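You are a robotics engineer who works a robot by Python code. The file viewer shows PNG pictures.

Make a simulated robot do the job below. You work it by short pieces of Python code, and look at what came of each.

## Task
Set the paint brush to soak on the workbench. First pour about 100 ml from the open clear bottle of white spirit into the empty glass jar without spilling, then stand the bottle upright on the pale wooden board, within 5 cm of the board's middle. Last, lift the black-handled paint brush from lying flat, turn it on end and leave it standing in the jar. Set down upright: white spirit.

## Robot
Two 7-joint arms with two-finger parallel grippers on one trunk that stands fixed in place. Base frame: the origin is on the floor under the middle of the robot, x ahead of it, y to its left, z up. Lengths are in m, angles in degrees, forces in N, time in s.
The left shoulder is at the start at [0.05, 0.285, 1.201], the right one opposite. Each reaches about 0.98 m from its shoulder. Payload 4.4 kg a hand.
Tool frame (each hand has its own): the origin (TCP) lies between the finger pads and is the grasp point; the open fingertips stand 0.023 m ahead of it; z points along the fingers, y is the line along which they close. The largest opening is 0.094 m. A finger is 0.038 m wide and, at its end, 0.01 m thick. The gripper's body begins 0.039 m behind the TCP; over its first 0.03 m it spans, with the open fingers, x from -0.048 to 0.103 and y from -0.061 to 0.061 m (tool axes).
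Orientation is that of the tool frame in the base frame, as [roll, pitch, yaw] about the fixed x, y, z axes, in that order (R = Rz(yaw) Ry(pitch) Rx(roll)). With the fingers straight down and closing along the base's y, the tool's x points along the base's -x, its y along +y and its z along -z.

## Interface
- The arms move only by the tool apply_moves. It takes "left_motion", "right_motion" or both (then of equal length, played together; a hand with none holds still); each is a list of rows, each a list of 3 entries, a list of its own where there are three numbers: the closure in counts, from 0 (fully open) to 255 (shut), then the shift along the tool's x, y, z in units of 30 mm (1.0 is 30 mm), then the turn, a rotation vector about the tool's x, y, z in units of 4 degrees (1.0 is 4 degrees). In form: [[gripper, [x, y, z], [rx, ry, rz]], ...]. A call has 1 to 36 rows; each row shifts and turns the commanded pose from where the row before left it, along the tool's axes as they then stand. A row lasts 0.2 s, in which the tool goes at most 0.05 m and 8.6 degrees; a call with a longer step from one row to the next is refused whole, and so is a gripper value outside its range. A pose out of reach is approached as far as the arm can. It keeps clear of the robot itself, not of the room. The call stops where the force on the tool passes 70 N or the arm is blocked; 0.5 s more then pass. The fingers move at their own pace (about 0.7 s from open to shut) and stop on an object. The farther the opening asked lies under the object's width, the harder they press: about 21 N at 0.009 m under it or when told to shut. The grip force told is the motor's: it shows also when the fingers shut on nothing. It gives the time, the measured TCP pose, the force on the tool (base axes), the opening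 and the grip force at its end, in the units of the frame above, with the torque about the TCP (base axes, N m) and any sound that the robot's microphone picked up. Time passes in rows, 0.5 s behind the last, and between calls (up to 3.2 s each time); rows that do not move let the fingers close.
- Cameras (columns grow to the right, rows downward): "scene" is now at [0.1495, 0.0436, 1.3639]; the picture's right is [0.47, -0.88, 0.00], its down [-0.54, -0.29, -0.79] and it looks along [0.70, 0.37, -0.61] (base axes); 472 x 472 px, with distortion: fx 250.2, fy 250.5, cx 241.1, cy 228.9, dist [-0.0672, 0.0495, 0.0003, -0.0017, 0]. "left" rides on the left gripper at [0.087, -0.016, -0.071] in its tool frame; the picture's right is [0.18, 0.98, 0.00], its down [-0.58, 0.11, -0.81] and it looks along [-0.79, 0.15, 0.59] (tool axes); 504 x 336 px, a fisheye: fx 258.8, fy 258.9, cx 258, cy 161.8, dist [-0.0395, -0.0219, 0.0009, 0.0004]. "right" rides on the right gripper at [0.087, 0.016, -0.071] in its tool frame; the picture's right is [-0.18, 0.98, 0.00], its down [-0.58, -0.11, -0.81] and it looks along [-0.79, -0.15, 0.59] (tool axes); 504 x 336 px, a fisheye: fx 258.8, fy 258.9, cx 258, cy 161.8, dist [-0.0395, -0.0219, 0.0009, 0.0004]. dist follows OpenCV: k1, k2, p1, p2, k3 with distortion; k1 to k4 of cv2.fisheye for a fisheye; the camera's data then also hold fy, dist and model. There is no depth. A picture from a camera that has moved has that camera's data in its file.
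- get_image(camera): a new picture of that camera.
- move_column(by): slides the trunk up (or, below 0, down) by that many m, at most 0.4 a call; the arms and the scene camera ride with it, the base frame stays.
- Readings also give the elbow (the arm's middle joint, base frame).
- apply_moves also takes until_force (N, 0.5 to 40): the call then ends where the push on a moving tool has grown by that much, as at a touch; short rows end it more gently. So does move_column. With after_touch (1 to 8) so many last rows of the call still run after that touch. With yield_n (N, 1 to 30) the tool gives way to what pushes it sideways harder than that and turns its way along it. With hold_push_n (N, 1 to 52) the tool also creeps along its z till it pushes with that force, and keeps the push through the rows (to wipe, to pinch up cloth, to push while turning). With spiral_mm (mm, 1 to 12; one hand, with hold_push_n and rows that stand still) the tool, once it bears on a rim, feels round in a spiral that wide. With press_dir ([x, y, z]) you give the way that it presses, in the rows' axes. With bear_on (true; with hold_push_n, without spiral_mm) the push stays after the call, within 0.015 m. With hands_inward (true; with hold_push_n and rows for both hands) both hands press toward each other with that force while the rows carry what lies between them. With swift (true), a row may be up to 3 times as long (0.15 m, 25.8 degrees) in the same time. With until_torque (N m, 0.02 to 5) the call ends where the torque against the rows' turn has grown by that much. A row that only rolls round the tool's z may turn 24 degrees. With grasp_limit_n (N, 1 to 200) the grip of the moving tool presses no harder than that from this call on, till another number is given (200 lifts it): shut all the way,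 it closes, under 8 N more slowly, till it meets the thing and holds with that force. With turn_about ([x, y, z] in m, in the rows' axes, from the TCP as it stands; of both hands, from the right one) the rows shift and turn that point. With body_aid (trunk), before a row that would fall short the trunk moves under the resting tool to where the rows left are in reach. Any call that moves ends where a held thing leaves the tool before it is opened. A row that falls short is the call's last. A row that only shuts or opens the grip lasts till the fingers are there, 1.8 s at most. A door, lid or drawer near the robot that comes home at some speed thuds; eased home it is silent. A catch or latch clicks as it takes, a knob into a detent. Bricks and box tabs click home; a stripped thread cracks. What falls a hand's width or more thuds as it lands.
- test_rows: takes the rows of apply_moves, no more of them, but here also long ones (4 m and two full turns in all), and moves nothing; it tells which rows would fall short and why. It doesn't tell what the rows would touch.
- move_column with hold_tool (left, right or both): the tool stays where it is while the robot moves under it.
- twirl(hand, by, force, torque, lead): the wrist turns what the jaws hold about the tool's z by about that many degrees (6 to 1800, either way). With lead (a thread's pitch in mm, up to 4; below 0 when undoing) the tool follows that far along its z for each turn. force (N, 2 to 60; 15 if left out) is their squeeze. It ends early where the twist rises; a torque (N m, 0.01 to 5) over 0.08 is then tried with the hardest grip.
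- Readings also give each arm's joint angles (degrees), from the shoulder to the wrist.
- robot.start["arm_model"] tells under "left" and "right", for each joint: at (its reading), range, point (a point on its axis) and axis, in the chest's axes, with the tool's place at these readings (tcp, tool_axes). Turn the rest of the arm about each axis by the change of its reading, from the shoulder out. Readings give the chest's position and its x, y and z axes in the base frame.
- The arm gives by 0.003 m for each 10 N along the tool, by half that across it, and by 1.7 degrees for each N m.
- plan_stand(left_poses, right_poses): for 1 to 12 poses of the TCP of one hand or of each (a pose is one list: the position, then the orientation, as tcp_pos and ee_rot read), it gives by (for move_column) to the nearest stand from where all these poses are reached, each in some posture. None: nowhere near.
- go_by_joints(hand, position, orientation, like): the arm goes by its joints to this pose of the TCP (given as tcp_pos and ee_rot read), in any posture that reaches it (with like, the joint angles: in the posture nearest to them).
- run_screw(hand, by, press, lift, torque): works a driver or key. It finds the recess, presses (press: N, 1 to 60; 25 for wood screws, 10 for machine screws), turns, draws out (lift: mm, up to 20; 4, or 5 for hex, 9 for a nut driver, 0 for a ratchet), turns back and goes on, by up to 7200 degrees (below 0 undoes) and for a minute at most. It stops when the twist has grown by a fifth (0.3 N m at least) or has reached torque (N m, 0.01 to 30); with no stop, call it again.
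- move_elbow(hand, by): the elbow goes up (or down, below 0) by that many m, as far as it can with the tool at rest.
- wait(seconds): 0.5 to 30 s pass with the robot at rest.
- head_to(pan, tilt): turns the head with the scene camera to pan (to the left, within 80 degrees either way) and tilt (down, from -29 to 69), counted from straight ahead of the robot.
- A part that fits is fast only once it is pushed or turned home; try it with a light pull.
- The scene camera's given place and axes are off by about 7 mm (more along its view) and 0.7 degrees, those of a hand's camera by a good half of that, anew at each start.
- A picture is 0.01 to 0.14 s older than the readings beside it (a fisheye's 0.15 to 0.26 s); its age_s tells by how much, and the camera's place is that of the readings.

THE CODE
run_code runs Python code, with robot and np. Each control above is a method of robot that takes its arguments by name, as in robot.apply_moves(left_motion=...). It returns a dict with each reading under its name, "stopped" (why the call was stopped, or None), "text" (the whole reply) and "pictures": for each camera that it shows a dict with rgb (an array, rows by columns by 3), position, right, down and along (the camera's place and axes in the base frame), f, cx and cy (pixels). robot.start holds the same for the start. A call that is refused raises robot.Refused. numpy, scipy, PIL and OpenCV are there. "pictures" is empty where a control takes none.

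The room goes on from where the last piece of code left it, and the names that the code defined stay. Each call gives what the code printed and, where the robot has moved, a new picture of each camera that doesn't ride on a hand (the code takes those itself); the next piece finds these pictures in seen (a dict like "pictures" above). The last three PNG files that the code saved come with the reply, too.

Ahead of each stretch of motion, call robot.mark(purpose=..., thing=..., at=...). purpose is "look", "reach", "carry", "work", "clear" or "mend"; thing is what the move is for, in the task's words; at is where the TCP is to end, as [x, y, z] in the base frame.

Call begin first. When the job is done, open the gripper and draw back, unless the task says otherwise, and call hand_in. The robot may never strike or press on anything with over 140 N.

Request:
begin()

```text
The code runs in /workdir/runs/start0.
time_s: 0.0
left_tcp_pos: [0.4532, 0.5773, 1.2153]
left_ee_rot: [-179.9, 0.0, 180.0]
left_contact_force: [0.9, 0.6, -0.4]
left_torque: [0.02, 0.01, 0.0]
left_grip_width: 0.0942
left_grasp_force: 0.1
left_joint angles: [84.1, 83.6, -58.2, 105.4, 96.7, -115.2, 23.1]
left_elbow: [0.1145, 0.6999, 1.2065]
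right_tcp_pos: [0.4322, 0.0047, 1.2795]
right_ee_rot: [-179.9, 0.0, -179.9]
right_contact_force: [0.1, 0.4, 0.7]
right_torque: [-0.02, -0.02, -0.03]
right_grip_width: 0.0939
right_grasp_force: 0.0
right_joint angles: [106.1, 15.2, -72.4, 103.9, -68.8, 106.6, -85.7]
right_elbow: [0.4426, -0.3748, 1.3237]
trunk travel left (down, up): [-0.281, 0.283]
chest position: [-0.001, -0.0, 1.2006]
chest axes: [[1.0, 0.0, 0.0], [0.0, 1.0, 0.0], [0.0, 0.0, 1.0]]
head pan, tilt: [28.0, 37.7]
at 0 s; pictures: scene
```

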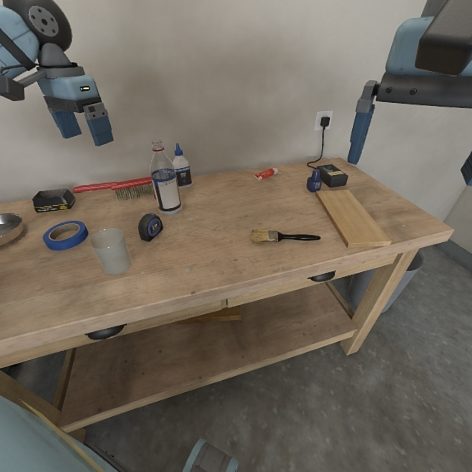

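```python
import numpy as np, cv2
from PIL import Image
print(robot.start.keys())
for k,v in robot.start.items():
    if k not in ('pictures','text'): print(k, v)
print({k:(v if k!='rgb' else v.shape) for k,v in robot.start['pictures']['scene'].items()})
P={}
for c in ['scene','left','right']:
    r=robot.get_image(camera=c)
    P[c]=r['pictures'][c]
    print({k:(v if k!='rgb' else v.shape) for k,v in P[c].items()})
    Image.fromarray(P[c]['rgb']).resize((P[c]['rgb'].shape[1]*3,P[c]['rgb'].shape[0]*3),Image.LANCZOS).save(c+'.png')
```

```text
dict_keys(['stopped', 'text', 'time_s', 'left_tcp_pos', 'left_ee_rot', 'left_contact_force', 'left_torque', 'left_grip_width', 'left_grasp_force', 'left_joint angles', 'left_elbow', 'right_tcp_pos', 'right_ee_rot', 'right_contact_force', 'right_torque', 'right_grip_width', 'right_grasp_force', 'right_joint angles', 'right_elbow', 'trunk travel left (down, up)', 'chest position', 'chest axes', 'head pan, tilt', 'pictures', 'arm_model'])
stopped None
time_s 0.0
left_tcp_pos [0.4532, 0.5773, 1.2153]
left_ee_rot [-179.9, 0.0, 180.0]
left_contact_force [0.9, 0.6, -0.4]
left_torque [0.02, 0.01, 0.0]
left_grip_width 0.0942
left_grasp_force 0.1
left_joint angles [84.1, 83.6, -58.2, 105.4, 96.7, -115.2, 23.1]
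left_elbow [0.1145, 0.6999, 1.2065]
right_tcp_pos [0.4322, 0.0047, 1.2795]
right_ee_rot [-179.9, 0.0, -179.9]
right_contact_force [0.1, 0.4, 0.7]
right_torque [-0.02, -0.02, -0.03]
right_grip_width 0.0939
right_grasp_force 0.0
right_joint angles [106.1, 15.2, -72.4, 103.9, -68.8, 106.6, -85.7]
right_elbow [0.4426, -0.3748, 1.3237]
trunk travel left (down, up) [-0.281, 0.283]
chest position [-0.001, -0.0, 1.2006]
chest axes [[1.0, 0.0, 0.0], [0.0, 1.0, 0.0], [0.0, 0.0, 1.0]]
head pan, tilt [28.0, 37.7]
arm_model {'left': {'at': [84.11, 83.6, -58.18, 105.36, 96.65, -115.17, 23.05], 'range': [[-66.0, 170.0], [-23.0, 147.0], [-147.0, 147.0], [2.0, 144.0], [-164.0, 164.0], [-115.0, 115.0], [-172.0, 172.0]], 'point': [[0.05, 0.2094, 0.0], [0.05, 0.285, 0.0], [0.064, 0.4102, -0.0014], [0.1144, 0.7005, 0.004], [0.2279, 0.6738, 0.0605], [0.4544, 0.5774, 0.1761], [0.4544, 0.5774, 0.1211]], 'axis': [[0.0, -1.0, 0.0], [0.1027, 0.0, 0.9947], [-0.1108, -0.9938, 0.0114], [0.434, -0.0588, -0.899], [-0.8328, 0.3545, -0.4252], [-0.3916, -0.9201, -0.0001], [0.0, -0.0001, 1.0]], 'slides': [False, False, False, False, False, False, False], 'tcp': [0.4544, 0.5774, 0.0141], 'tool_axes': [[-1.0, 0.0001, 0.0], [0.0001, 1.0, 0.0001], [0.0, 0.0001, -1.0]]}, 'right': {'at': [106.08, 15.15, -72.39, 103.92, -68.84, 106.55, -85.67], 'range': [[-66.0, 170.0], [-23.0, 147.0], [-147.0, 147.0], [2.0, 144.0], [-164.0, 164.0], [-115.0, 115.0], [-172.0, 172.0]], 'point': [[0.05, -0.2094, 0.0], [0.05, -0.285, 0.0], [0.1669, -0.3179, 0.0337], [0.4426, -0.3764, 0.1195], [0.4522, -0.2547, 0.1629], [0.4326, 0.0053, 0.2404], [0.4326, 0.0053, 0.1854]], 'axis': [[0.0, -1.0, 0.0], [0.277, 0.0, -0.9609], [0.9275, -0.2614, 0.2674], [-0.34, -0.2921, 0.8939], [-0.0721, 0.9558, 0.2849], [-0.9972, -0.0752, -0.0001], [0.0001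, 0.0, -1.0]], 'slides': [False, False, False, False, False, False, False], 'tcp': [0.4326, 0.0053, 0.0784], 'tool_axes': [[-1.0, 0.0002, -0.0001], [0.0002, 1.0, 0.0], [0.0001, 0.0, -1.0]]}}
{'position': array([0.1495, 0.0436, 1.3639]), 'right': array([ 0.4696, -0.8829,  0.    ]), 'down': array([-0.5401, -0.2872, -0.7911]), 'along': array([ 0.6985,  0.3715, -0.6117]), 'f': 250.2, 'cx': 241.1, 'cy': 228.9, 'fy': 250.5, 'dist': array([-0.0672,  0.0495,  0.0003, -0.0017,  0.    ]), 'model': 'radial', 'age_s': 0.115, 'rgb': (472, 472, 3)}
{'position': array([0.1495, 0.0436, 1.3639]), 'right': array([ 0.4696, -0.8829,  0.    ]), 'down': array([-0.5401, -0.2872, -0.7911]), 'along': array([ 0.6985,  0.3715, -0.6117]), 'f': 250.2, 'cx': 241.1, 'cy': 228.9, 'fy': 250.5, 'dist': array([-0.0672,  0.0495,  0.0003, -0.0017,  0.    ]), 'model': 'radial', 'age_s': 0.115, 'rgb': (472, 472, 3)}
{'position': array([0.3669, 0.5622, 1.2876]), 'right': array([-1.830e-01,  9.831e-01, -8.000e-04]), 'down': array([0.5821, 0.109 , 0.8057]), 'along': array([ 0.7922,  0.147 , -0.5923]), 'f': 258.8, 'cx': 258.0, 'cy': 161.8, 'fy': 258.9, 'dist': array([-0.0395, -0.0219,  0.0009,  0.0004]), 'model': 'fisheye', 'age_s': 0.228, 'rgb': (336, 504, 3)}
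{'position': array([0.3454, 0.0219, 1.3507]), 'right': array([1.847e-01, 9.828e-01, 3.000e-04]), 'down': array([ 0.5819, -0.1096,  0.8059]), 'along': array([ 0.792 , -0.1488, -0.5921]), 'f': 258.8, 'cx': 258.0, 'cy': 161.8, 'fy': 258.9, 'dist': array([-0.0395, -0.0219,  0.0009,  0.0004]), 'model': 'fisheye', 'age_s': 0.177, 'rgb': (336, 504, 3)}
at 0 s; pictures: scene.png, left.png, right.png
```

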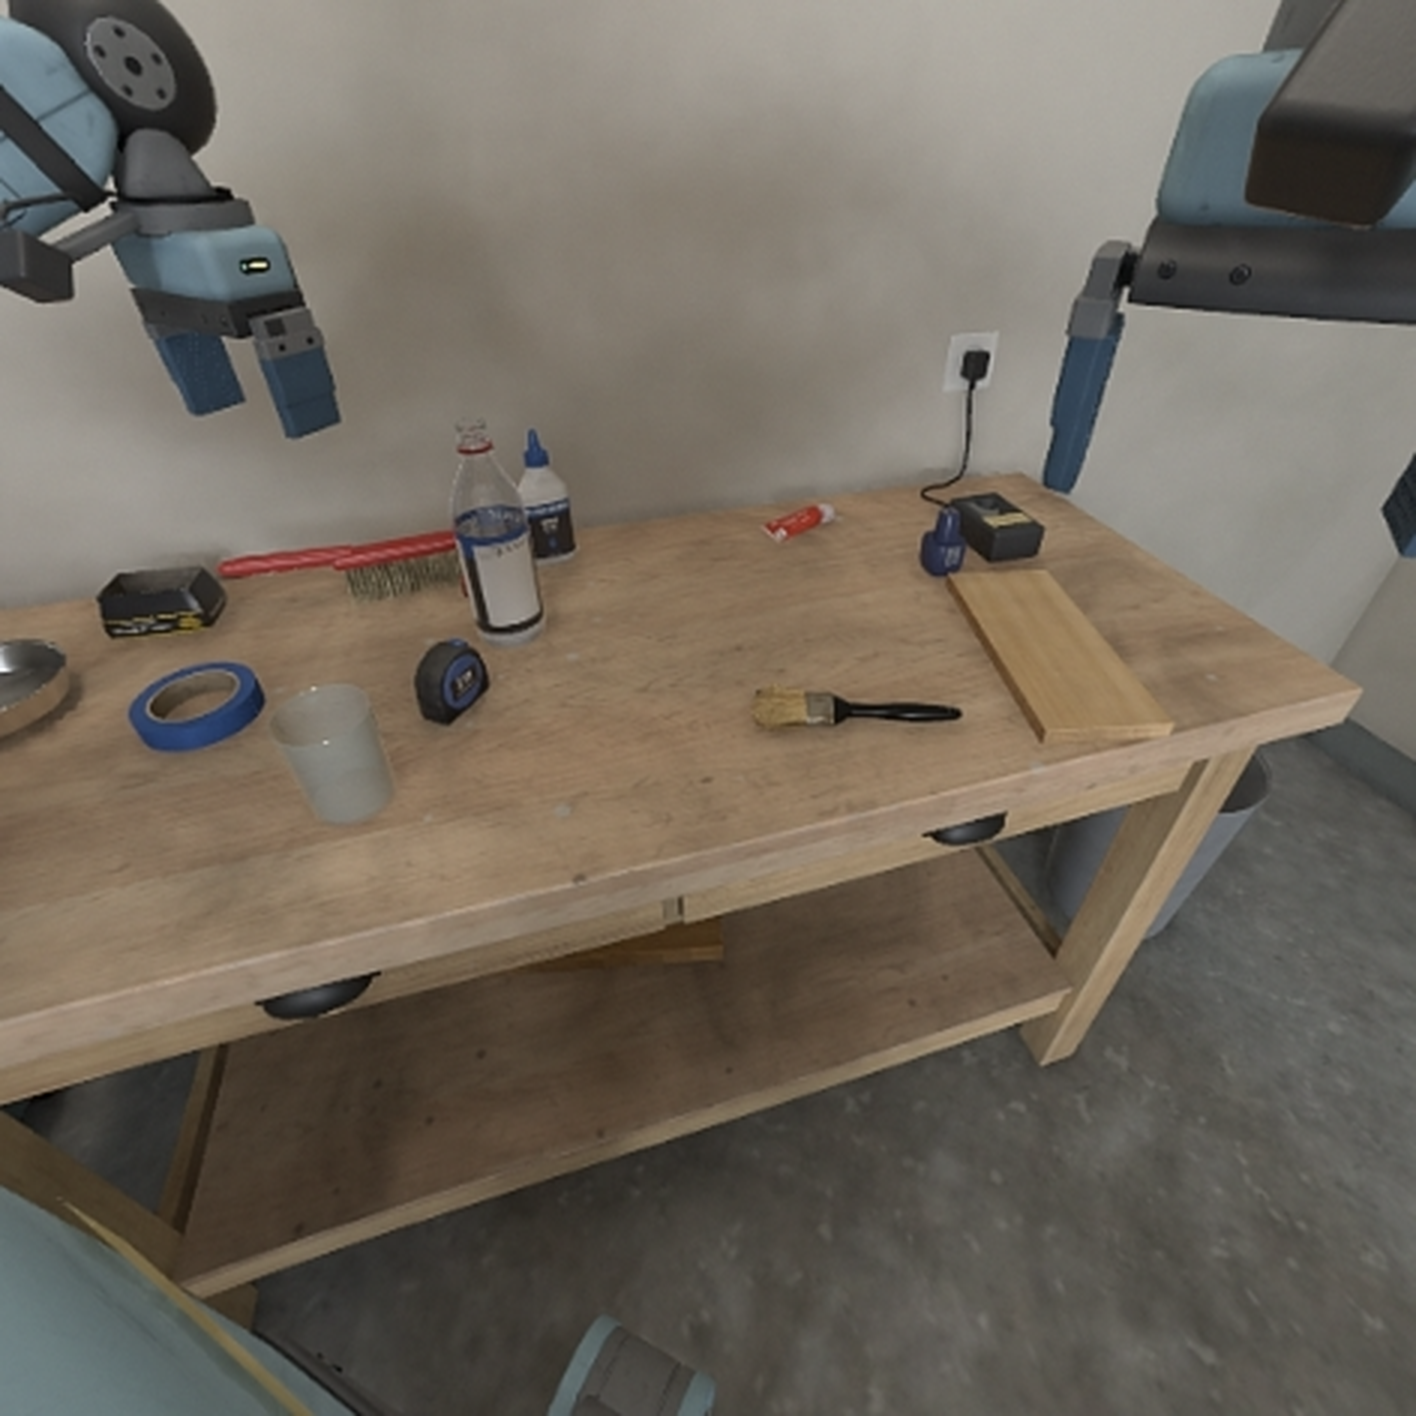

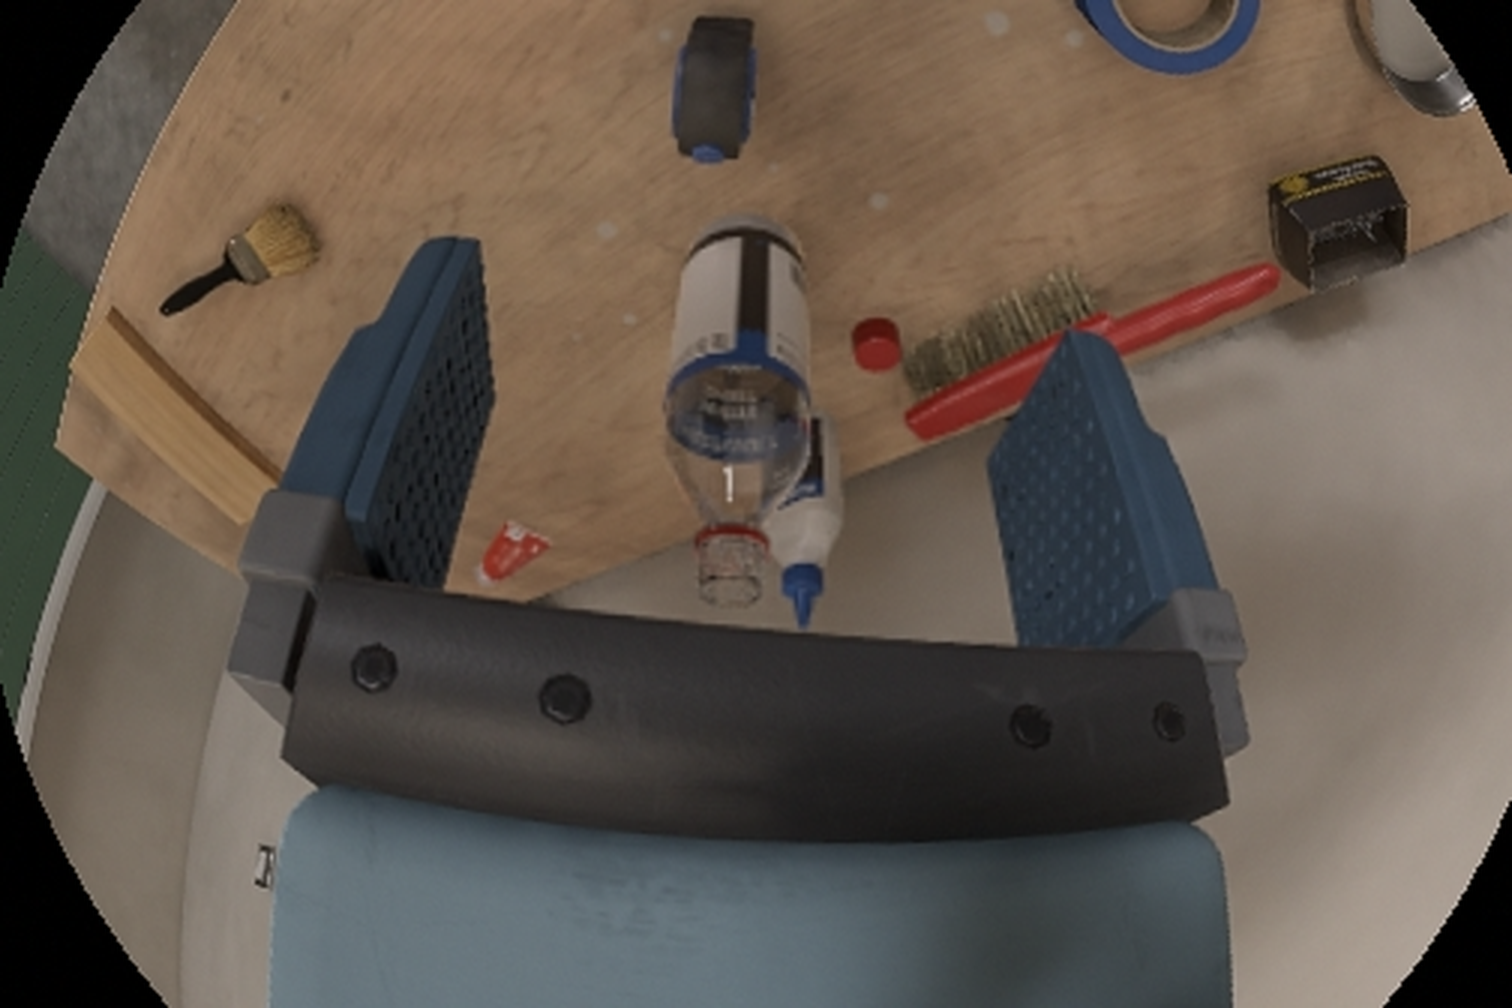

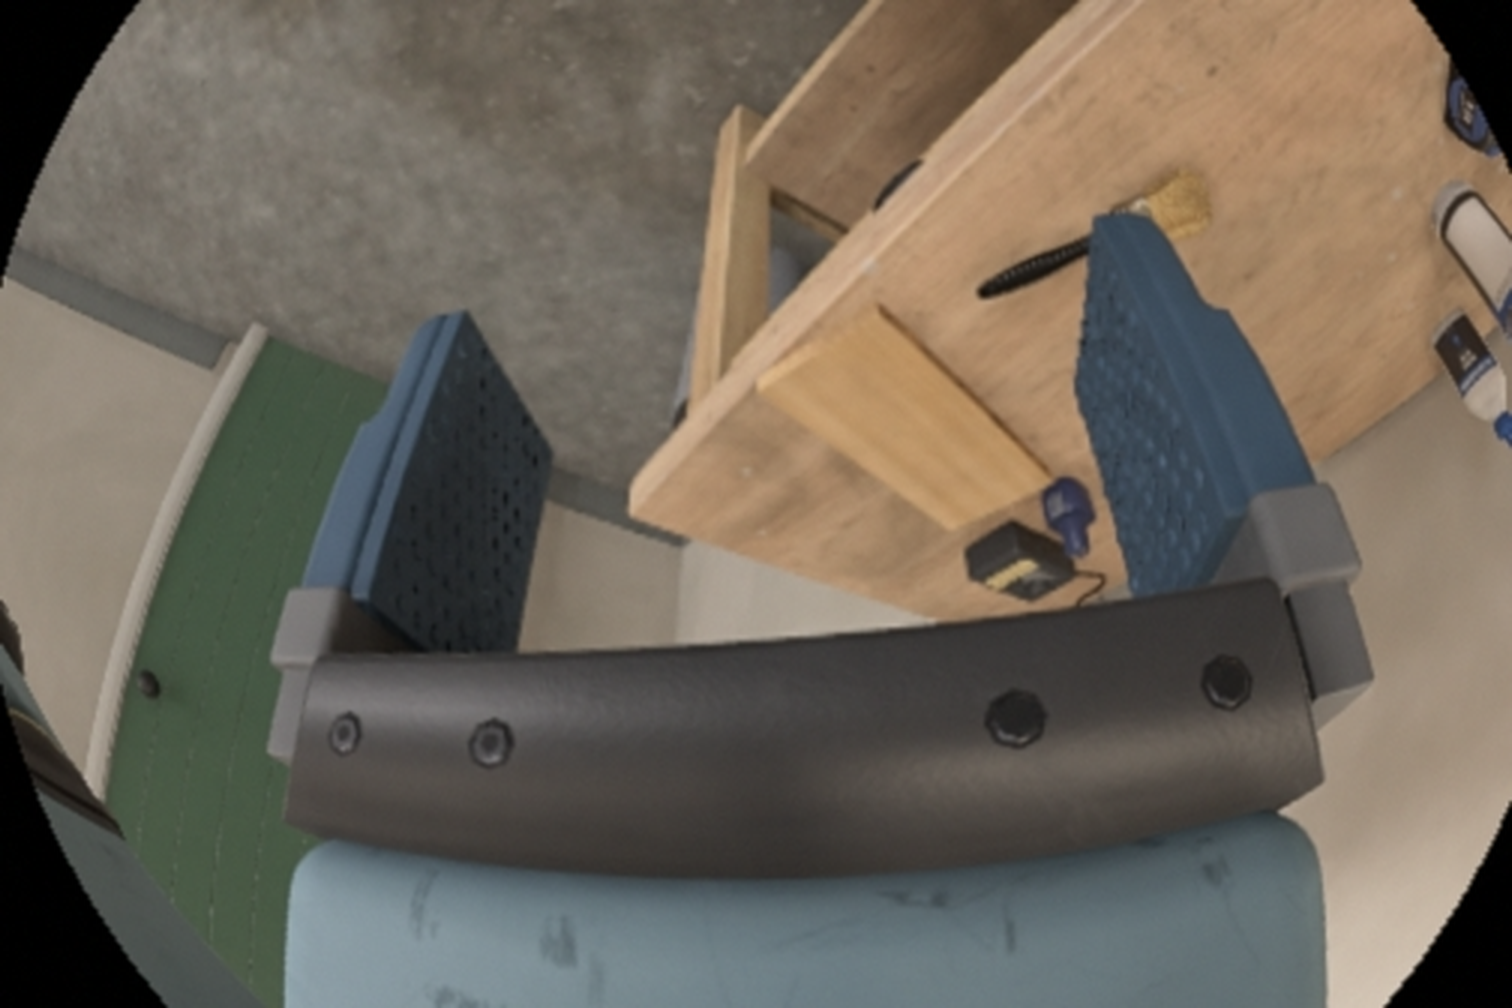

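```python
from scipy.spatial.transform import Rotation as Rot
from scipy.optimize import least_squares
from PIL import ImageDraw
def Kof(p): return np.array([[p['f'],0,p['cx']],[0,p.get('fy',p['f']),p['cy']],[0,0,1.]])
def Rof(p): return np.stack([p['right'],p['down'],p['along']],1)
def ray(p,u,v):
    pts=np.array([[[u,v]]],float)
    if p['model']=='fisheye':
        xd=(u-p['cx'])/p['f']; yd=(v-p['cy'])/p['fy']; td=np.hypot(xd,yd); k=p['dist']; t=td
        for i in range(30): t=td/(1+k[0]*t**2+k[1]*t**4+k[2]*t**6+k[3]*t**8)
        d=np.array([np.sin(t)*xd/max(td,1e-9),np.sin(t)*yd/max(td,1e-9),np.cos(t)])
    else:
        x=cv2.undistortPoints(pts,Kof(p),np.array(p['dist'],float))[0,0]; d=np.array([x[0],x[1],1.])
    d=Rof(p)@d
    return np.array(p['position'],float), d/np.linalg.norm(d)
def proj(p,X):
    X=np.atleast_2d(np.array(X,float)); c=(X-p['position'])@Rof(p)
    if p['model']=='fisheye':
        r=np.hypot(c[:,0],c[:,1]); t=np.arctan2(r,c[:,2]); k=p['dist']
        td=t*(1+k[0]*t**2+k[1]*t**4+k[2]*t**6+k[3]*t**8)
        return np.stack([p['cx']+p['f']*td*c[:,0]/np.maximum(r,1e-9),p['cy']+p['fy']*td*c[:,1]/np.maximum(r,1e-9)],1)
    return cv2.projectPoints(c,np.zeros(3),np.zeros(3),Kof(p),np.array(p['dist'],float))[0][:,0]
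def onz(p,u,v,z):
    o,d=ray(p,u,v); return o+d*(z-o[2])/d[2]
def tri(obs):
    A=np.zeros((3,3));b=np.zeros(3)
    for p,u,v in obs:
        o,d=ray(p,u,v); M=np.eye(3)-np.outer(d,d); A+=M;b+=M@o
    X=np.linalg.solve(A,b)
    return X,[np.round(proj(p,X)[0]-[u,v],1) for p,u,v in obs]
def snap(c,n=6):
    ps=[robot.get_image(camera=c)['pictures'][c] for i in range(n)]
    p=dict(ps[-1]); p['rgb']=np.clip(np.mean([q['rgb'].astype(float) for q in ps],0)+.5,0,255).astype(np.uint8); return p
def crop(p,box,s=8,name=None,pts=None,lines=None,grid=10,gain=None):
    x0,y0,x1,y1=box
    im=Image.fromarray(p['rgb']).crop(box)
    if gain:
        a=np.array(im).astype(float); lo,hi=np.percentile(a,[0.5,99.5]); im=Image.fromarray(np.clip((a-lo)/(hi-lo)*255,0,255).astype(np.uint8))
    im=im.resize(((x1-x0)*s,(y1-y0)*s),Image.BICUBIC); d=ImageDraw.Draw(im)
    f=lambda q:((q[0]-x0+.5)*s,(q[1]-y0+.5)*s)
    if grid:
        for x in range((x0//grid+1)*grid,x1,grid):
            X=f((x,0))[0]; d.line([(X,0),(X,8)],fill='yellow'); d.text((X-8,9),str(x),fill='yellow')
            for y in range((y0//grid+1)*grid,y1,grid):
                Y=f((0,y))[1]; d.point([(X,Y),(X+1,Y),(X,Y+1),(X-1,Y),(X,Y-1)],fill='cyan')
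        for y in range((y0//grid+1)*grid,y1,grid):
            Y=f((0,y))[1]; d.line([(0,Y),(8,Y)],fill='yellow'); d.text((10,Y-5),str(y),fill='yellow')
    if pts is not None:
        for q in pts:
            X,Y=f(q); d.ellipse([X-2,Y-2,X+2,Y+2],fill='lime')
    if lines is not None:
        for L in lines: d.line([f(q) for q in L],fill='lime')
    if name: im.save(name)
    return im
S0=snap('scene',10);L0=snap('left',10);R0=snap('right',10)
print(robot.get_image(camera='scene')['text'])
crop(S0,(80,130,210,290),8,'a.png');crop(S0,(240,160,400,260),8,'b.png');crop(L0,(190,0,330,220),6,'c.png')
```

```text
taken
at 0 s; pictures: a.png, b.png, c.png
```

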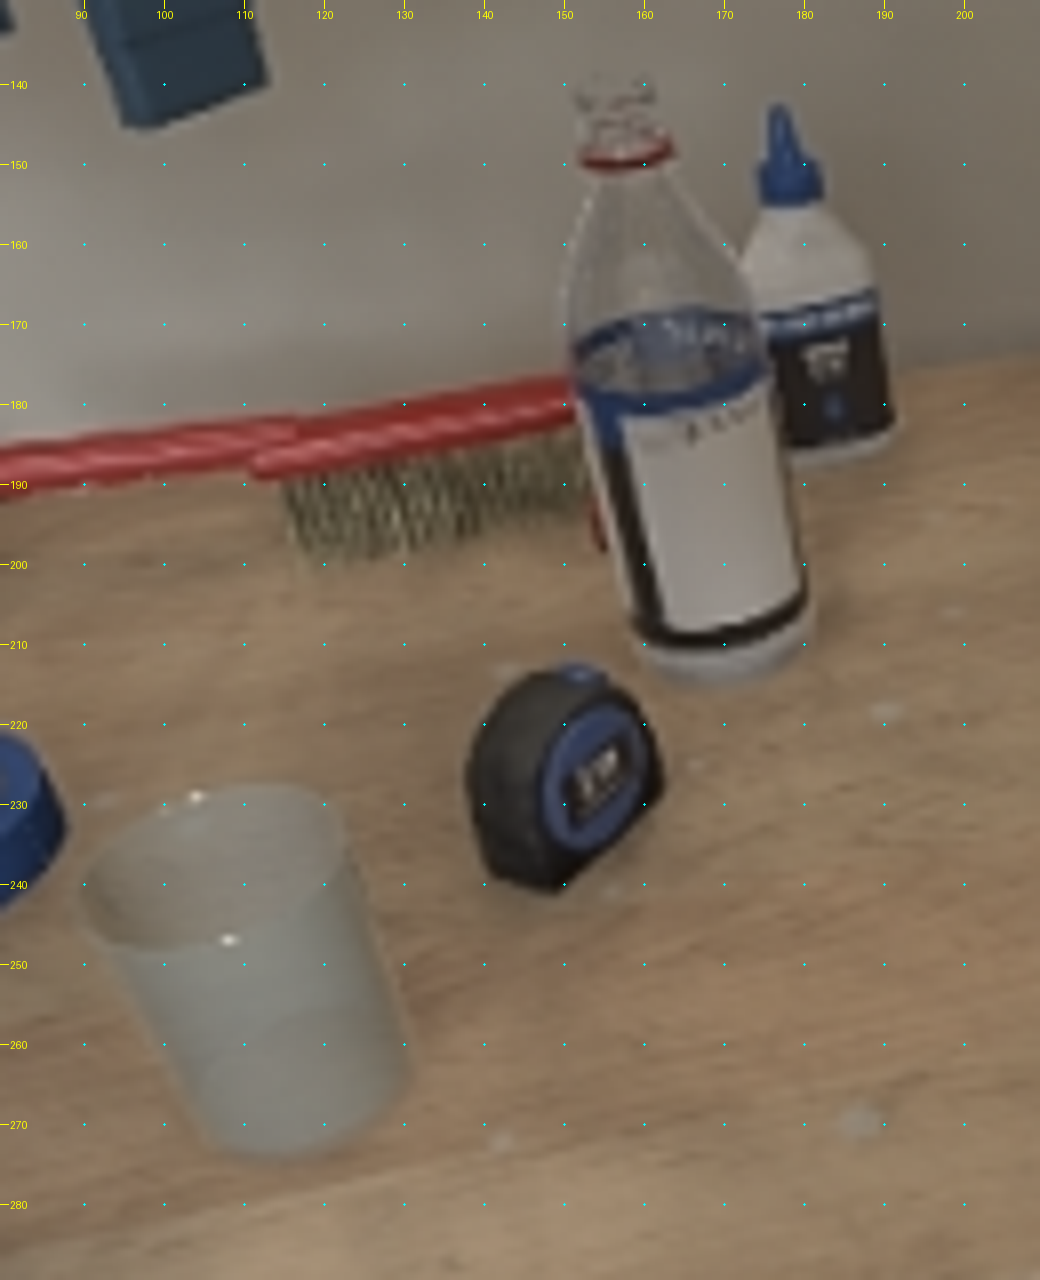

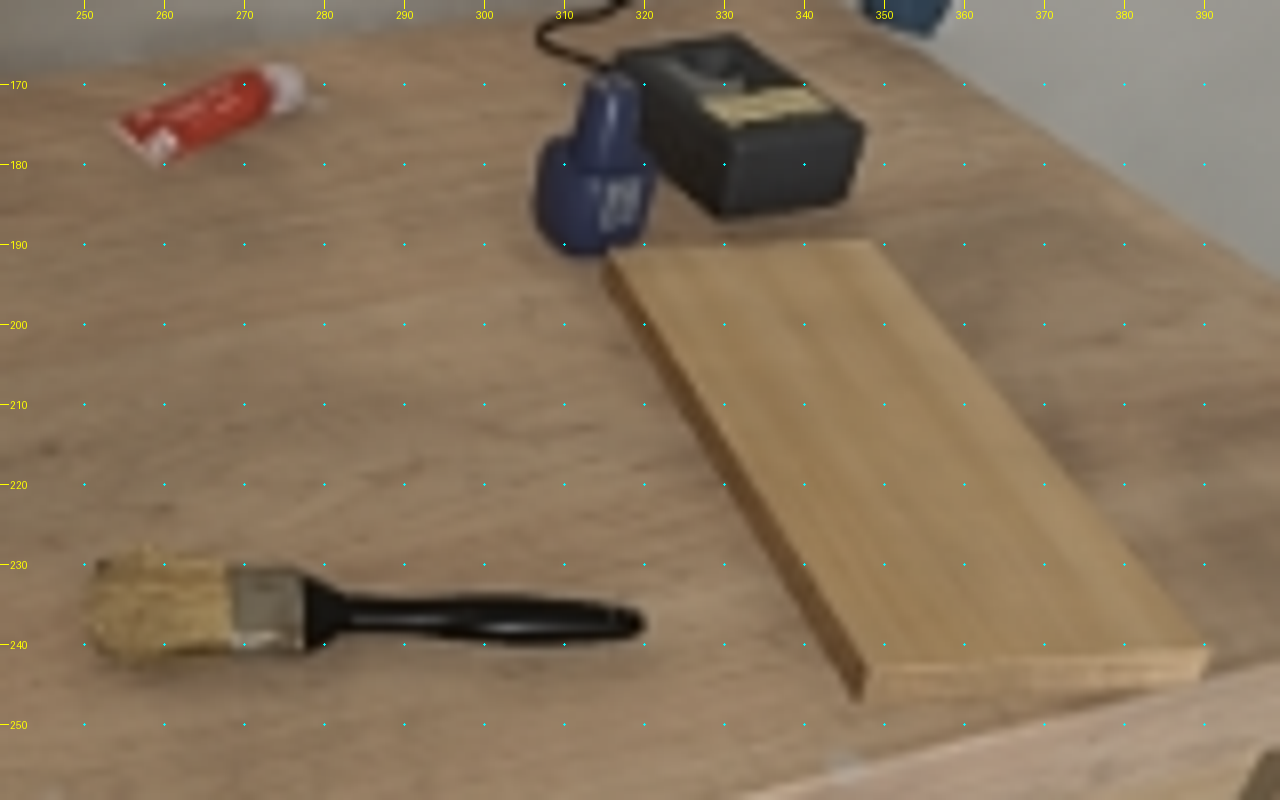

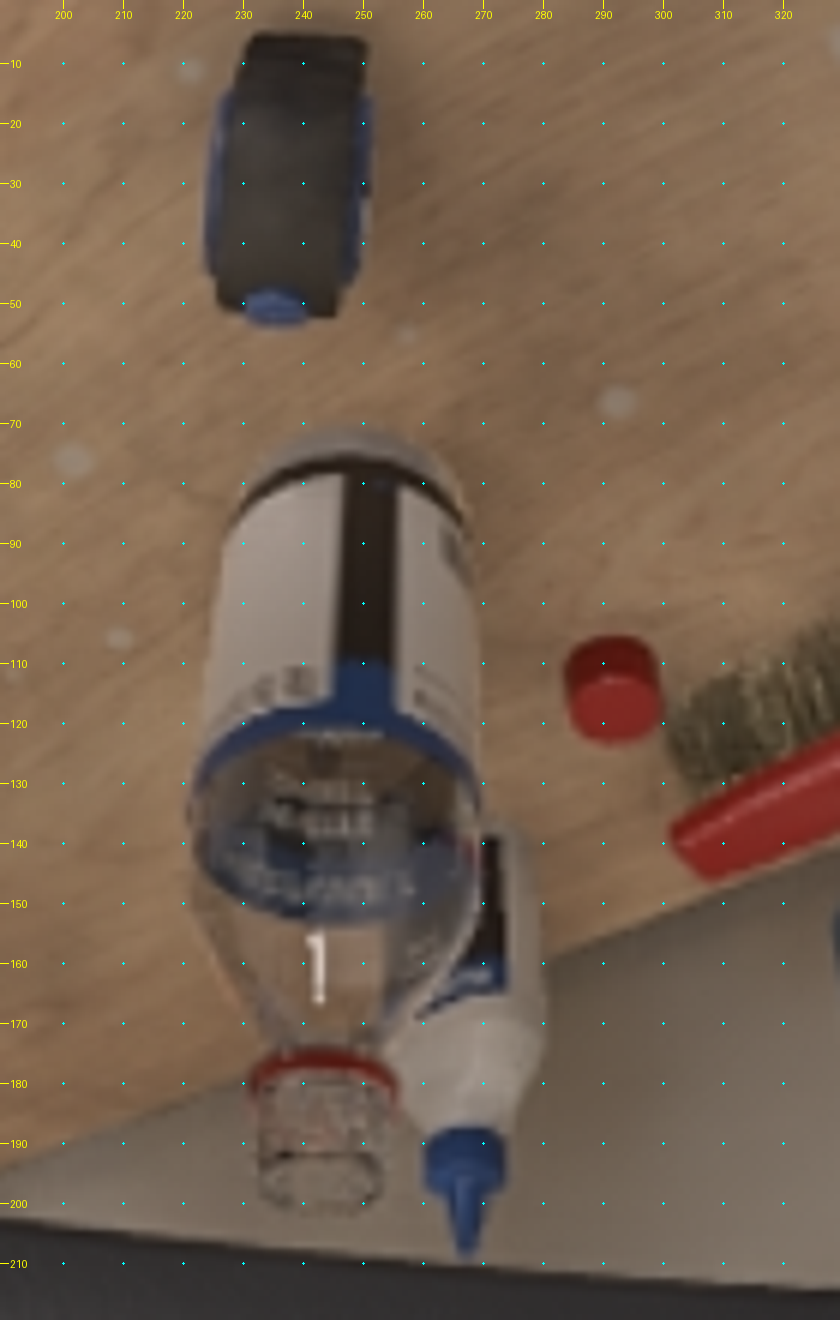

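```python
crop(L0,(10,0,220,200),6,'a.png');crop(R0,(200,0,504,210),5,'b.png');crop(S0,(130,200,460,310),5,'c.png')
for n,o in dict(spot1=[(S0,190.2,218.2),(L0,201.8,76.3)],spot2=[(S0,198.5,205.7),(L0,209.3,105.8)],glue=[(S0,176.8,142.5),(L0,267,209)],ring=[(S0,157.9,148.5),(L0,243.3,180)],tape=[(S0,151.7,213.7),(L0,235.5,50.8)],s3=[(S0,156,241),(L0,221,11.2)],s4=[(S0,193,292.6),(L0,95,31.3),(R0,404,23.3)]).items():
    print(n,tri(o))
```

```text
spot1 (array([0.65954709, 0.50679246, 0.8877961 ]), [array([-0.7,  1. ]), array([-0.8,  2. ])])
spot2 (array([0.73280477, 0.5257763 , 0.88897334]), [array([-0.6,  1. ]), array([-0.7,  1.9])])
glue (array([0.82682682, 0.66550971, 1.06287165]), [array([-0.2,  0.9]), array([-0.2,  1.6])])
ring (array([0.66644644, 0.59639649, 1.10279533]), [array([-0.5,  1.5]), array([-0.7,  3.2])])
tape (array([0.55964141, 0.56278851, 0.94920551]), [array([-0.7,  0.8]), array([-0.9,  1.8])])
s3 (array([0.52171041, 0.52878945, 0.88551228]), [array([-1. ,  0.8]), array([-1.1,  1.9])])
s4 (array([0.51343016, 0.30841104, 0.88283487]), [array([ 23.8, -22. ]), array([  6.9, -21.5]), array([  7.9, -14.5])])
at 0 s; pictures: a.png, b.png, c.png
```

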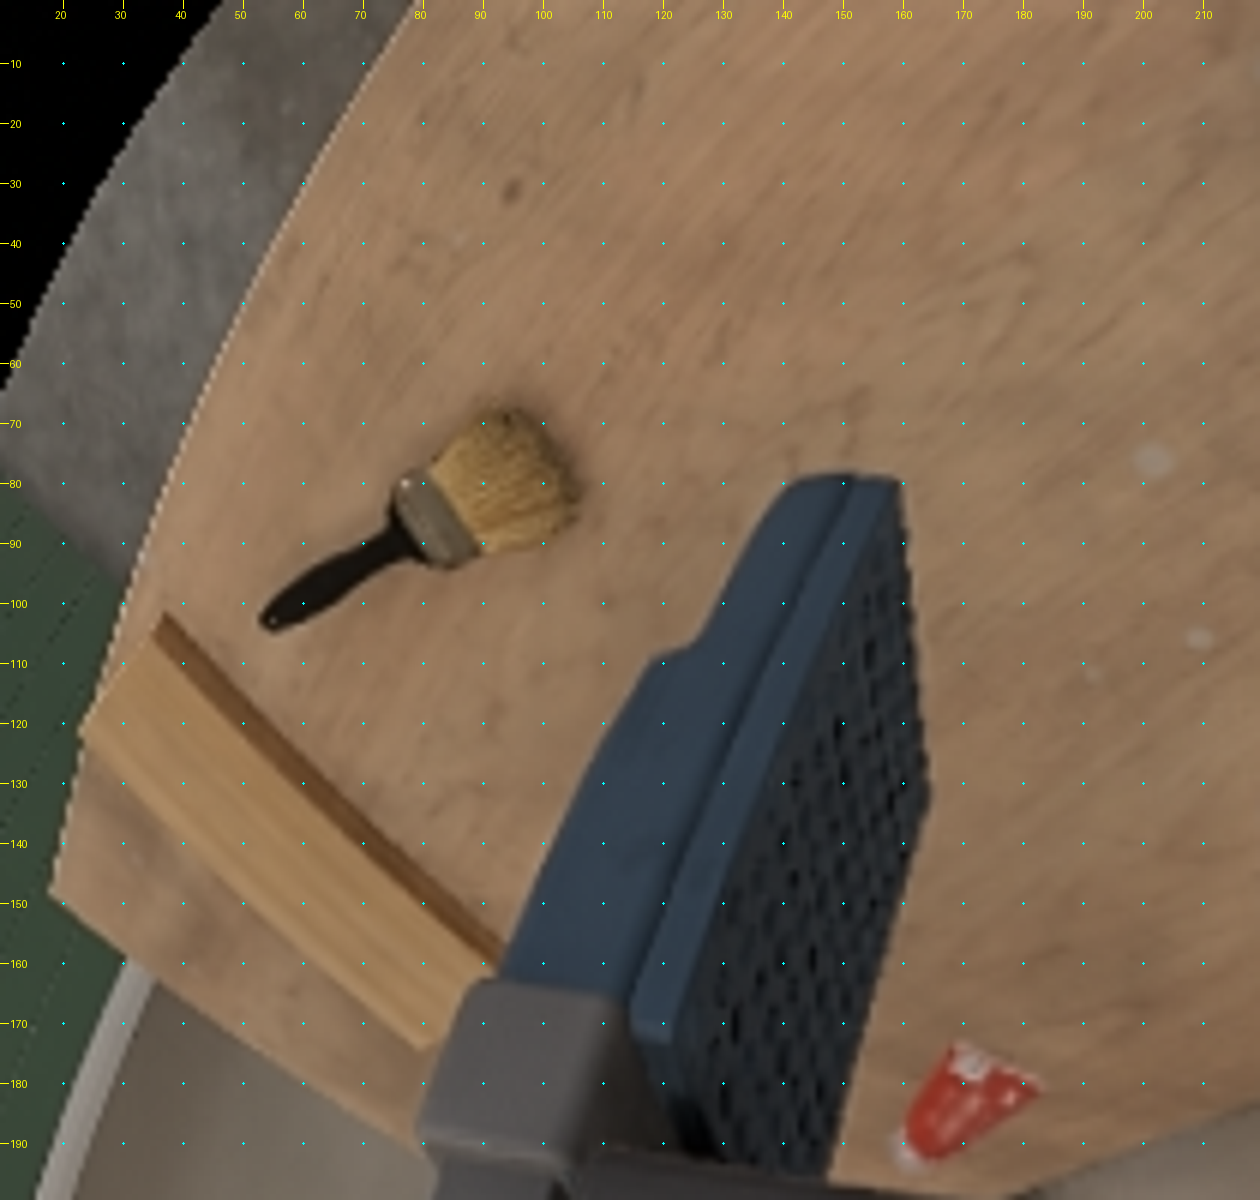

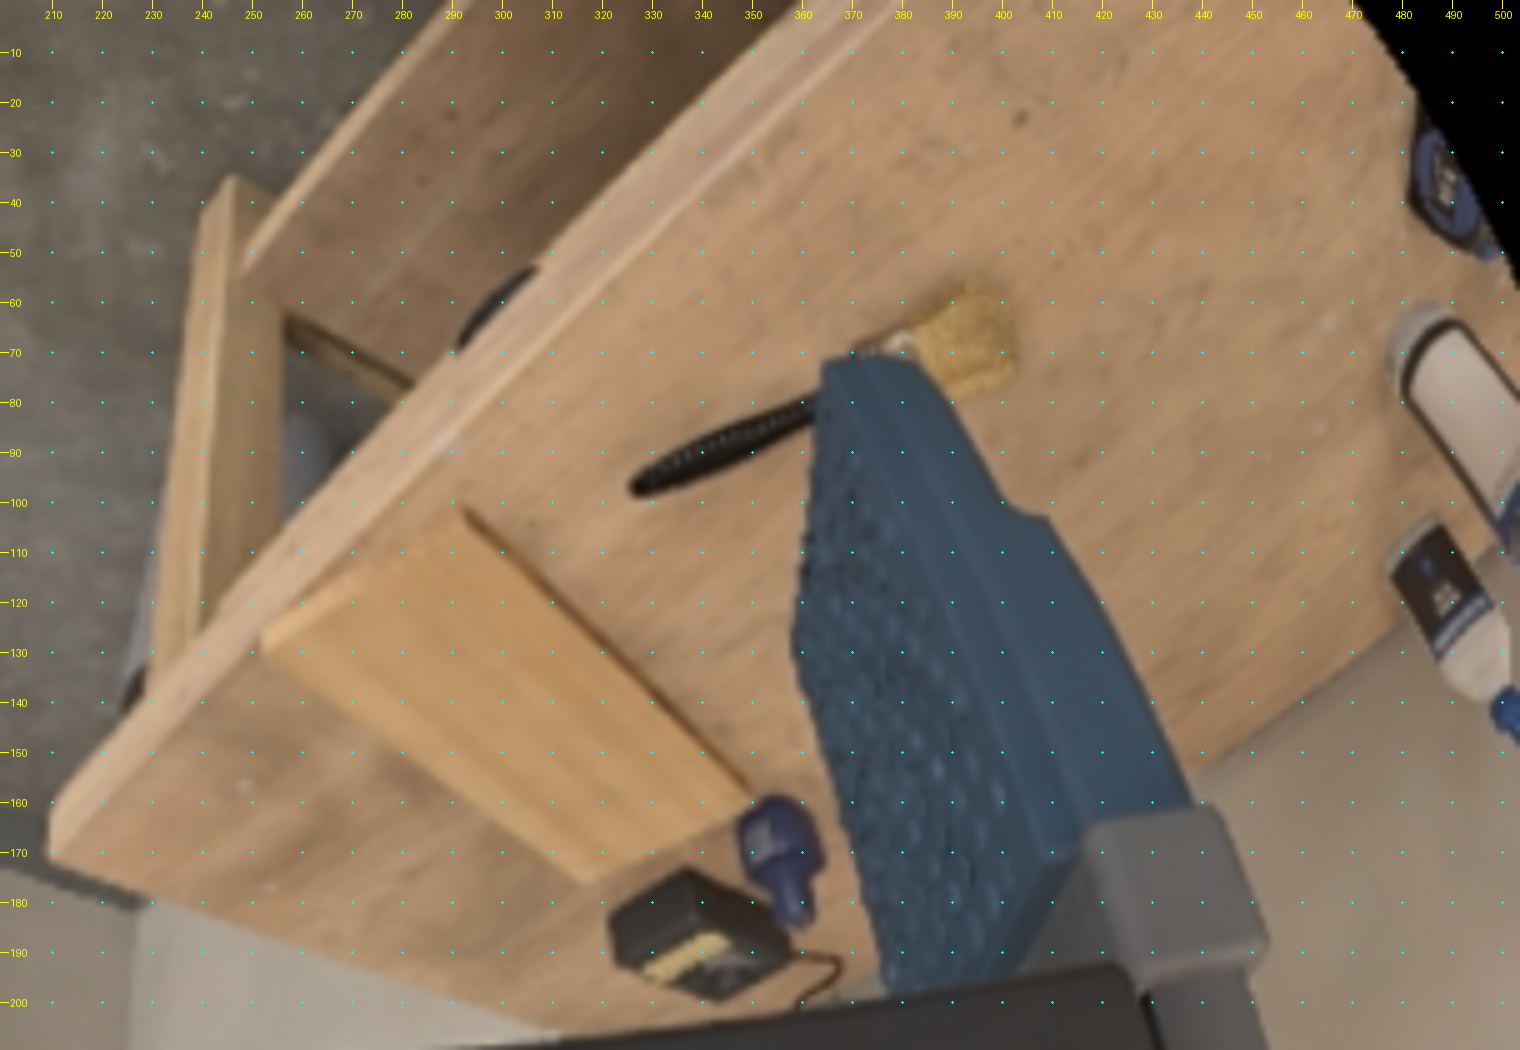

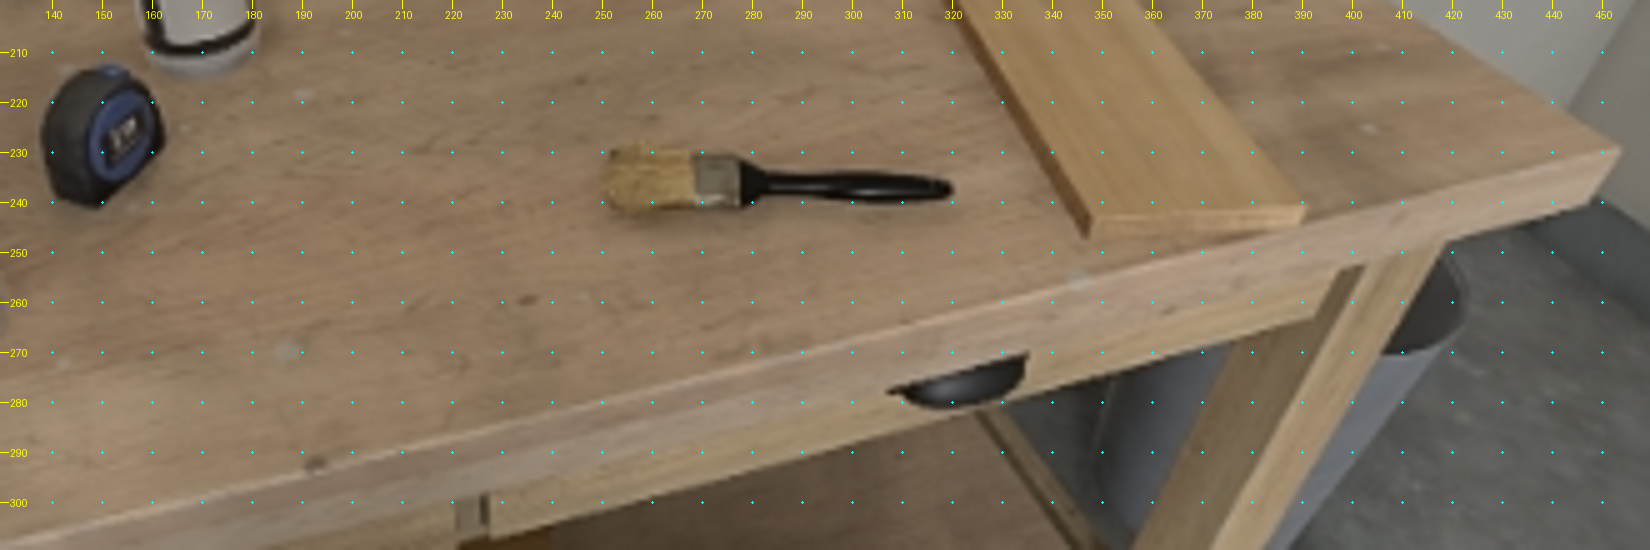

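```python
S0['cam']='scene';L0['cam']='left';R0['cam']='right'
_snap=snap
def snap(c,n=6):
    p=_snap(c,n); p['cam']=c; return p
CORR={c:np.zeros(6) for c in ['scene','left','right']}
def fix(p,corr=None):
    c=(corr or CORR)[p['cam']]; q=dict(p); R=Rof(p); 
    U,_,Vt=np.linalg.svd(R); R=U@Vt
    q['position']=p['position']+R@c[:3]; R2=R@Rot.from_rotvec(c[3:]).as_matrix()
    q['right'],q['down'],q['along']=R2.T; return q
OBS=dict(
spot1=(1,[(S0,190.2,218.2),(L0,201.8,76.3),(R0,465,64)]),
spot2=(1,[(S0,198.5,205.7),(L0,209.3,105.8),(R0,463.3,85.2)]),
glue=(0,[(S0,176.8,142.7),(L0,267,208.6)]),
tape=(0,[(S0,151.7,213.7),(L0,235.5,50.8),(R0,497.5,49.5)]),
s3=(1,[(S0,156,241),(L0,221,11.2)]),
s4=(1,[(S0,235,259.5),(L0,94.8,31.3),(R0,403.6,23.2)]),
bend=(0,[(S0,320.3,237.4),(L0,53,104),(R0,325.2,97.7)]),
b1low=(1,[(S0,346.7,247.3),(L0,37,101.3),(R0,292.3,100.4)]),
b2=(0,[(S0,390.6,240.6),(L0,22.3,121.5),(R0,252,129.5)]),
b3=(0,[(S0,348,189.5),(L0,79.5,174.3),(R0,317,176.5)]),
corner=(1,[(S0,453.8,229.3),(L0,17.7,148.5),(R0,209.3,171.7)]),
s5=(1,[(S0,403.4,225.2),(R0,248.3,156.5)]),
s6=(1,[(S0,406,209),(R0,253.3,176.8)]),
s7=(1,[(S0,345,255.3),(R0,289,88.7)]),
s8=(1,[(S0,245.6,215.5),(R0,415.4,91.8)]),
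tube=(0,[(S0,259.7,177.3),(L0,171.3,176.5)]),
)
def bundle():
    names=list(OBS); X0=[tri(OBS[n][1])[0] for n in names]
    def res(x):
        corr={'scene':x[:6],'left':x[6:12],'right':x[12:18]}; zt=x[18]; r=[]
        r+=list(x[:3]/[.004,.004,.006])+list(x[3:6]/np.radians(.45))
        for k in (6,12): r+=list(x[k:k+3]/.0025)+list(x[k+3:k+6]/np.radians(.25))
        for i,n in enumerate(names):
            X=x[19+3*i:22+3*i]
            if OBS[n][0]: r.append((X[2]-zt)/.0005)
            for p,u,v in OBS[n][1]: r+=list((proj(fix(p,corr),X)[0]-[u,v])/.4)
        return np.array(r)
    s=least_squares(res,np.r_[np.zeros(18),.887,np.ravel(X0)],loss='soft_l1',x_scale=.01)
    x=s.x; CORR.update({'scene':x[:6],'left':x[6:12],'right':x[12:18]})
    sd=np.sqrt(np.diag(np.linalg.inv(s.jac.T@s.jac)))
    print('zt',x[18],sd[18]); 
    for c in CORR: print(c,np.round(CORR[c][:3]*1000,1),np.round(np.degrees(CORR[c][3:]),2))
    for i,n in enumerate(names):
        X=x[19+3*i:22+3*i]; print(n,np.round(X,4),np.round(sd[19+3*i:22+3*i]*1000,1),[list(np.round(proj(fix(p),X)[0]-[u,v],1)) for p,u,v in OBS[n][1]])
    return x[18]
np.set_printoptions(suppress=True,precision=4,legacy='1.25')
ZT=bundle()
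```

```text
zt 0.8838014621764942 0.004505047171350804
scene [-4.   0.2 -4.3] [-0.6  -0.04  0.29]
left [-0.1 -1.  -1.5] [ 0.06  0.12 -0.2 ]
right [0.1 1.4 5.4] [-0.09 -0.33  0.26]
spot1 [0.6558 0.5077 0.8839] [4.4 2.9 4.5] [[0.1, 0.1], [0.1, 0.0], [-0.0, -0.1]]
spot2 [0.7299 0.527  0.8839] [5.  3.1 4.6] [[0.1, 0.2], [0.1, 0.1], [-0.1, -0.1]]
glue [0.8231 0.6667 1.0586] [6.8 4.2 4.2] [[0.0, -0.1], [0.0, -0.0]]
tape [0.5547 0.5634 0.9476] [3.8 2.9 4.3] [[-0.0, -0.1], [0.0, -0.2], [-0.2, 0.5]]
s3 [0.5167 0.5294 0.8837] [3.5 2.8 4.5] [[-0.1, -0.1], [-0.0, -0.0]]
s4 [0.558  0.2859 0.8837] [3.8 2.3 4.5] [[-0.3, 0.0], [-0.2, 0.2], [0.0, -0.0]]
bend [0.747  0.1024 0.8918] [5.2 3.2 4.6] [[-0.1, -0.1], [-0.0, -0.4], [-0.1, 0.3]]
b1low [0.7483 0.0244 0.8839] [5.4 3.7 4.5] [[-0.2, -0.0], [0.3, 0.5], [-0.4, -0.4]]
b2 [ 0.8138 -0.0845  0.901 ] [6.5 4.7 5. ] [[-0.0, 0.3], [-0.1, -0.1], [0.1, 0.3]]
b3 [1.0642 0.0757 0.9024] [8.6 4.2 5.2] [[-0.1, -0.2], [0.0, -0.1], [-0.2, -0.0]]
corner [ 0.9954 -0.2664  0.8838] [8.4 6.9 4.5] [[0.0, -0.3], [-0.0, 0.0], [-0.1, -0.2]]
s5 [ 0.9423 -0.1235  0.8838] [7.6 5.3 4.5] [[0.0, 0.1], [0.1, 0.1]]
s6 [ 1.0529 -0.1315  0.8838] [8.9 5.7 4.5] [[0.1, 0.1], [0.1, 0.0]]
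s7 [0.7133 0.0219 0.8838] [5.1 3.6 4.5] [[0.3, -0.1], [0.2, -0.1]]
s8 [0.754  0.3526 0.8838] [5.2 2.9 4.5] [[0.1, 0.1], [0.1, 0.0]]
tube [1.0204 0.4231 0.888 ] [8.4 3.5 5.5] [[-0.1, 0.2], [-0.0, 0.2]]
at 0 s; pictures: none, as the robot has not moved
```

```python
def topview(p,z,x0=0.1,x1=1.3,y0=-.3,y1=1.0,res=.001):
    xs=np.arange(x1,x0,-res);ys=np.arange(y1,y0,-res)
    X,Y=np.meshgrid(xs,ys,indexing='ij'); Pp=np.stack([X.ravel(),Y.ravel(),np.full(X.size,z)],1)
    uv=proj(fix(p),Pp).astype(np.float32).reshape(X.shape+(2,))
    im=Image.fromarray(cv2.remap(p['rgb'],uv[...,0],uv[...,1],cv2.INTER_CUBIC)); d=ImageDraw.Draw(im)
    st=.1 if res>=.0008 else .02
    for x in np.arange(np.ceil(x0/st)*st,x1,st):
        d.text((0,(x1-x)/res),'%.2f'%x,fill='yellow')
        for y in np.arange(np.ceil(y0/st)*st,y1,st):
            a,b=(y1-y)/res,(x1-x)/res; d.ellipse([a-1,b-1,a+1,b+1],fill='cyan')
    for y in np.arange(np.ceil(y0/st)*st,y1,st): d.text(((y1-y)/res,0),'%.2f'%y,fill='yellow')
    return im
topview(S0,ZT).save('a.png')
def circ(c,r,z,n=60):
    t=np.linspace(0,2*np.pi,n); return np.stack([c[0]+r*np.cos(t),c[1]+r*np.sin(t),np.full(n,z)],1)
def cdist(p,c,r,z,pts):
    C=proj(fix(p),circ(c,r,z,720)); return [np.min(np.linalg.norm(C-q,axis=1)) for q in np.array(pts)]
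def cres(p,c,r,z,pts):
    q=fix(p); out=[]
    C=proj(q,circ(c,r,z,240)).astype(np.float32)
    for u,v in pts: out.append(cv2.pointPolygonTest(C*20,(float(u*20),float(v*20)),True)/20)
    return out
def res(x):
    c=x[:2]
    r=cres(S0,c,x[2],x[3],[(151,175),(157,170),(166,168),(173,169.7),(175.7,174),(170,177.5),(161,179),(154,178)])
    r+=cres(L0,c,x[2],x[3],[(221.5,137),(228,148),(245,153.5),(261,149),(269,138),(262,126.5),(246,121),(230,125.5)])
    r+=cres(S0,c,x[2],x[4],[(160,209.5),(166,210.8),(174,209.3),(180,205.5)])
    r+=cres(L0,c,x[2],x[4],[(229,84.5),(237,77.7),(248,75),(259,78),(266,85)])
    r+=cres(L0,c,x[5],x[6],[(232.5,197),(243,191.8),(253,197),(243,202)])
    r+=cres(S0,c,x[5],x[6],[(151.2,141.3),(161.3,140.3),(156.5,142.2),(156,139.3)])
    return r
s=least_squares(res,[.662,.597,.036,1.0,.9,.014,1.125],x_scale=.01,diff_step=1e-4); B=s.x; print(B,np.round(s.fun,1))
def res(x):
    c=x[:2]
    r=cres(S0,c,x[2],x[3],[(89.7,241),(93,235),(100,230.5),(110,227.7),(118,228.5),(122,232.5),(118,241),(108,247),(100,248.4),(93,247)])
    r+=cres(S0,c,x[4],ZT,[(106,272.5),(114,275),(122,273.3),(128,269),(131,263)])
    return r
s=least_squares(res,[.41,.56,.04,.98,.035],x_scale=.01,diff_step=1e-4); J=s.x; print(J,np.round(s.fun,1))
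ls=[circ(B,B[2],B[3]),circ(B,B[2],B[4]),circ(B,B[2],ZT),circ(B,B[5],B[6]),circ(J,J[2],J[3]),circ(J,J[4],ZT)]
crop(S0,(80,130,210,290),8,'b.png',lines=[proj(fix(S0),l) for l in ls],gain=1)
crop(L0,(200,60,290,215),8,'c.png',lines=[proj(fix(L0),l) for l in ls[:4]],gain=1)
bc=[onz(fix(S0),u,v,ZT+.018) for u,v in [(347.8,242.6),(390.6,240.6),(348,189.5),(315.3,190.8)]];print(np.array(bc),np.mean(bc,0))
```

```text
[0.6636 0.5976 0.0372 1.0217 0.9043 0.0137 1.1246] [ 0.2  0.  -0.4  0.  -1.  -0.4 -0.   0.2  0.2 -0.1 -0.3  0.5  0.2  0.2
 -0.3  0.8 -0.1  0.4  0.7  0.3 -0.3  0.  -0.5 -0.4 -0.2  0.1 -0.2  0.1
 -0.1 -0.2 -0.1  0.2 -0. ]
[0.3938 0.5489 0.0377 0.9812 0.0332] [ 0.6 -0.  -0.2 -0.3 -0.3  0.1  0.2 -0.3 -0.3  0.1 -0.3  0.  -0.2  0.1
  0.3]
[[ 0.7478  0.0254  0.9018]
 [ 0.8143 -0.0843  0.9018]
 [ 1.0635  0.075   0.9018]
 [ 0.9944  0.1832  0.9018]] [0.905  0.0498 0.9018]
at 0 s; pictures: a.png, b.png, c.png
```

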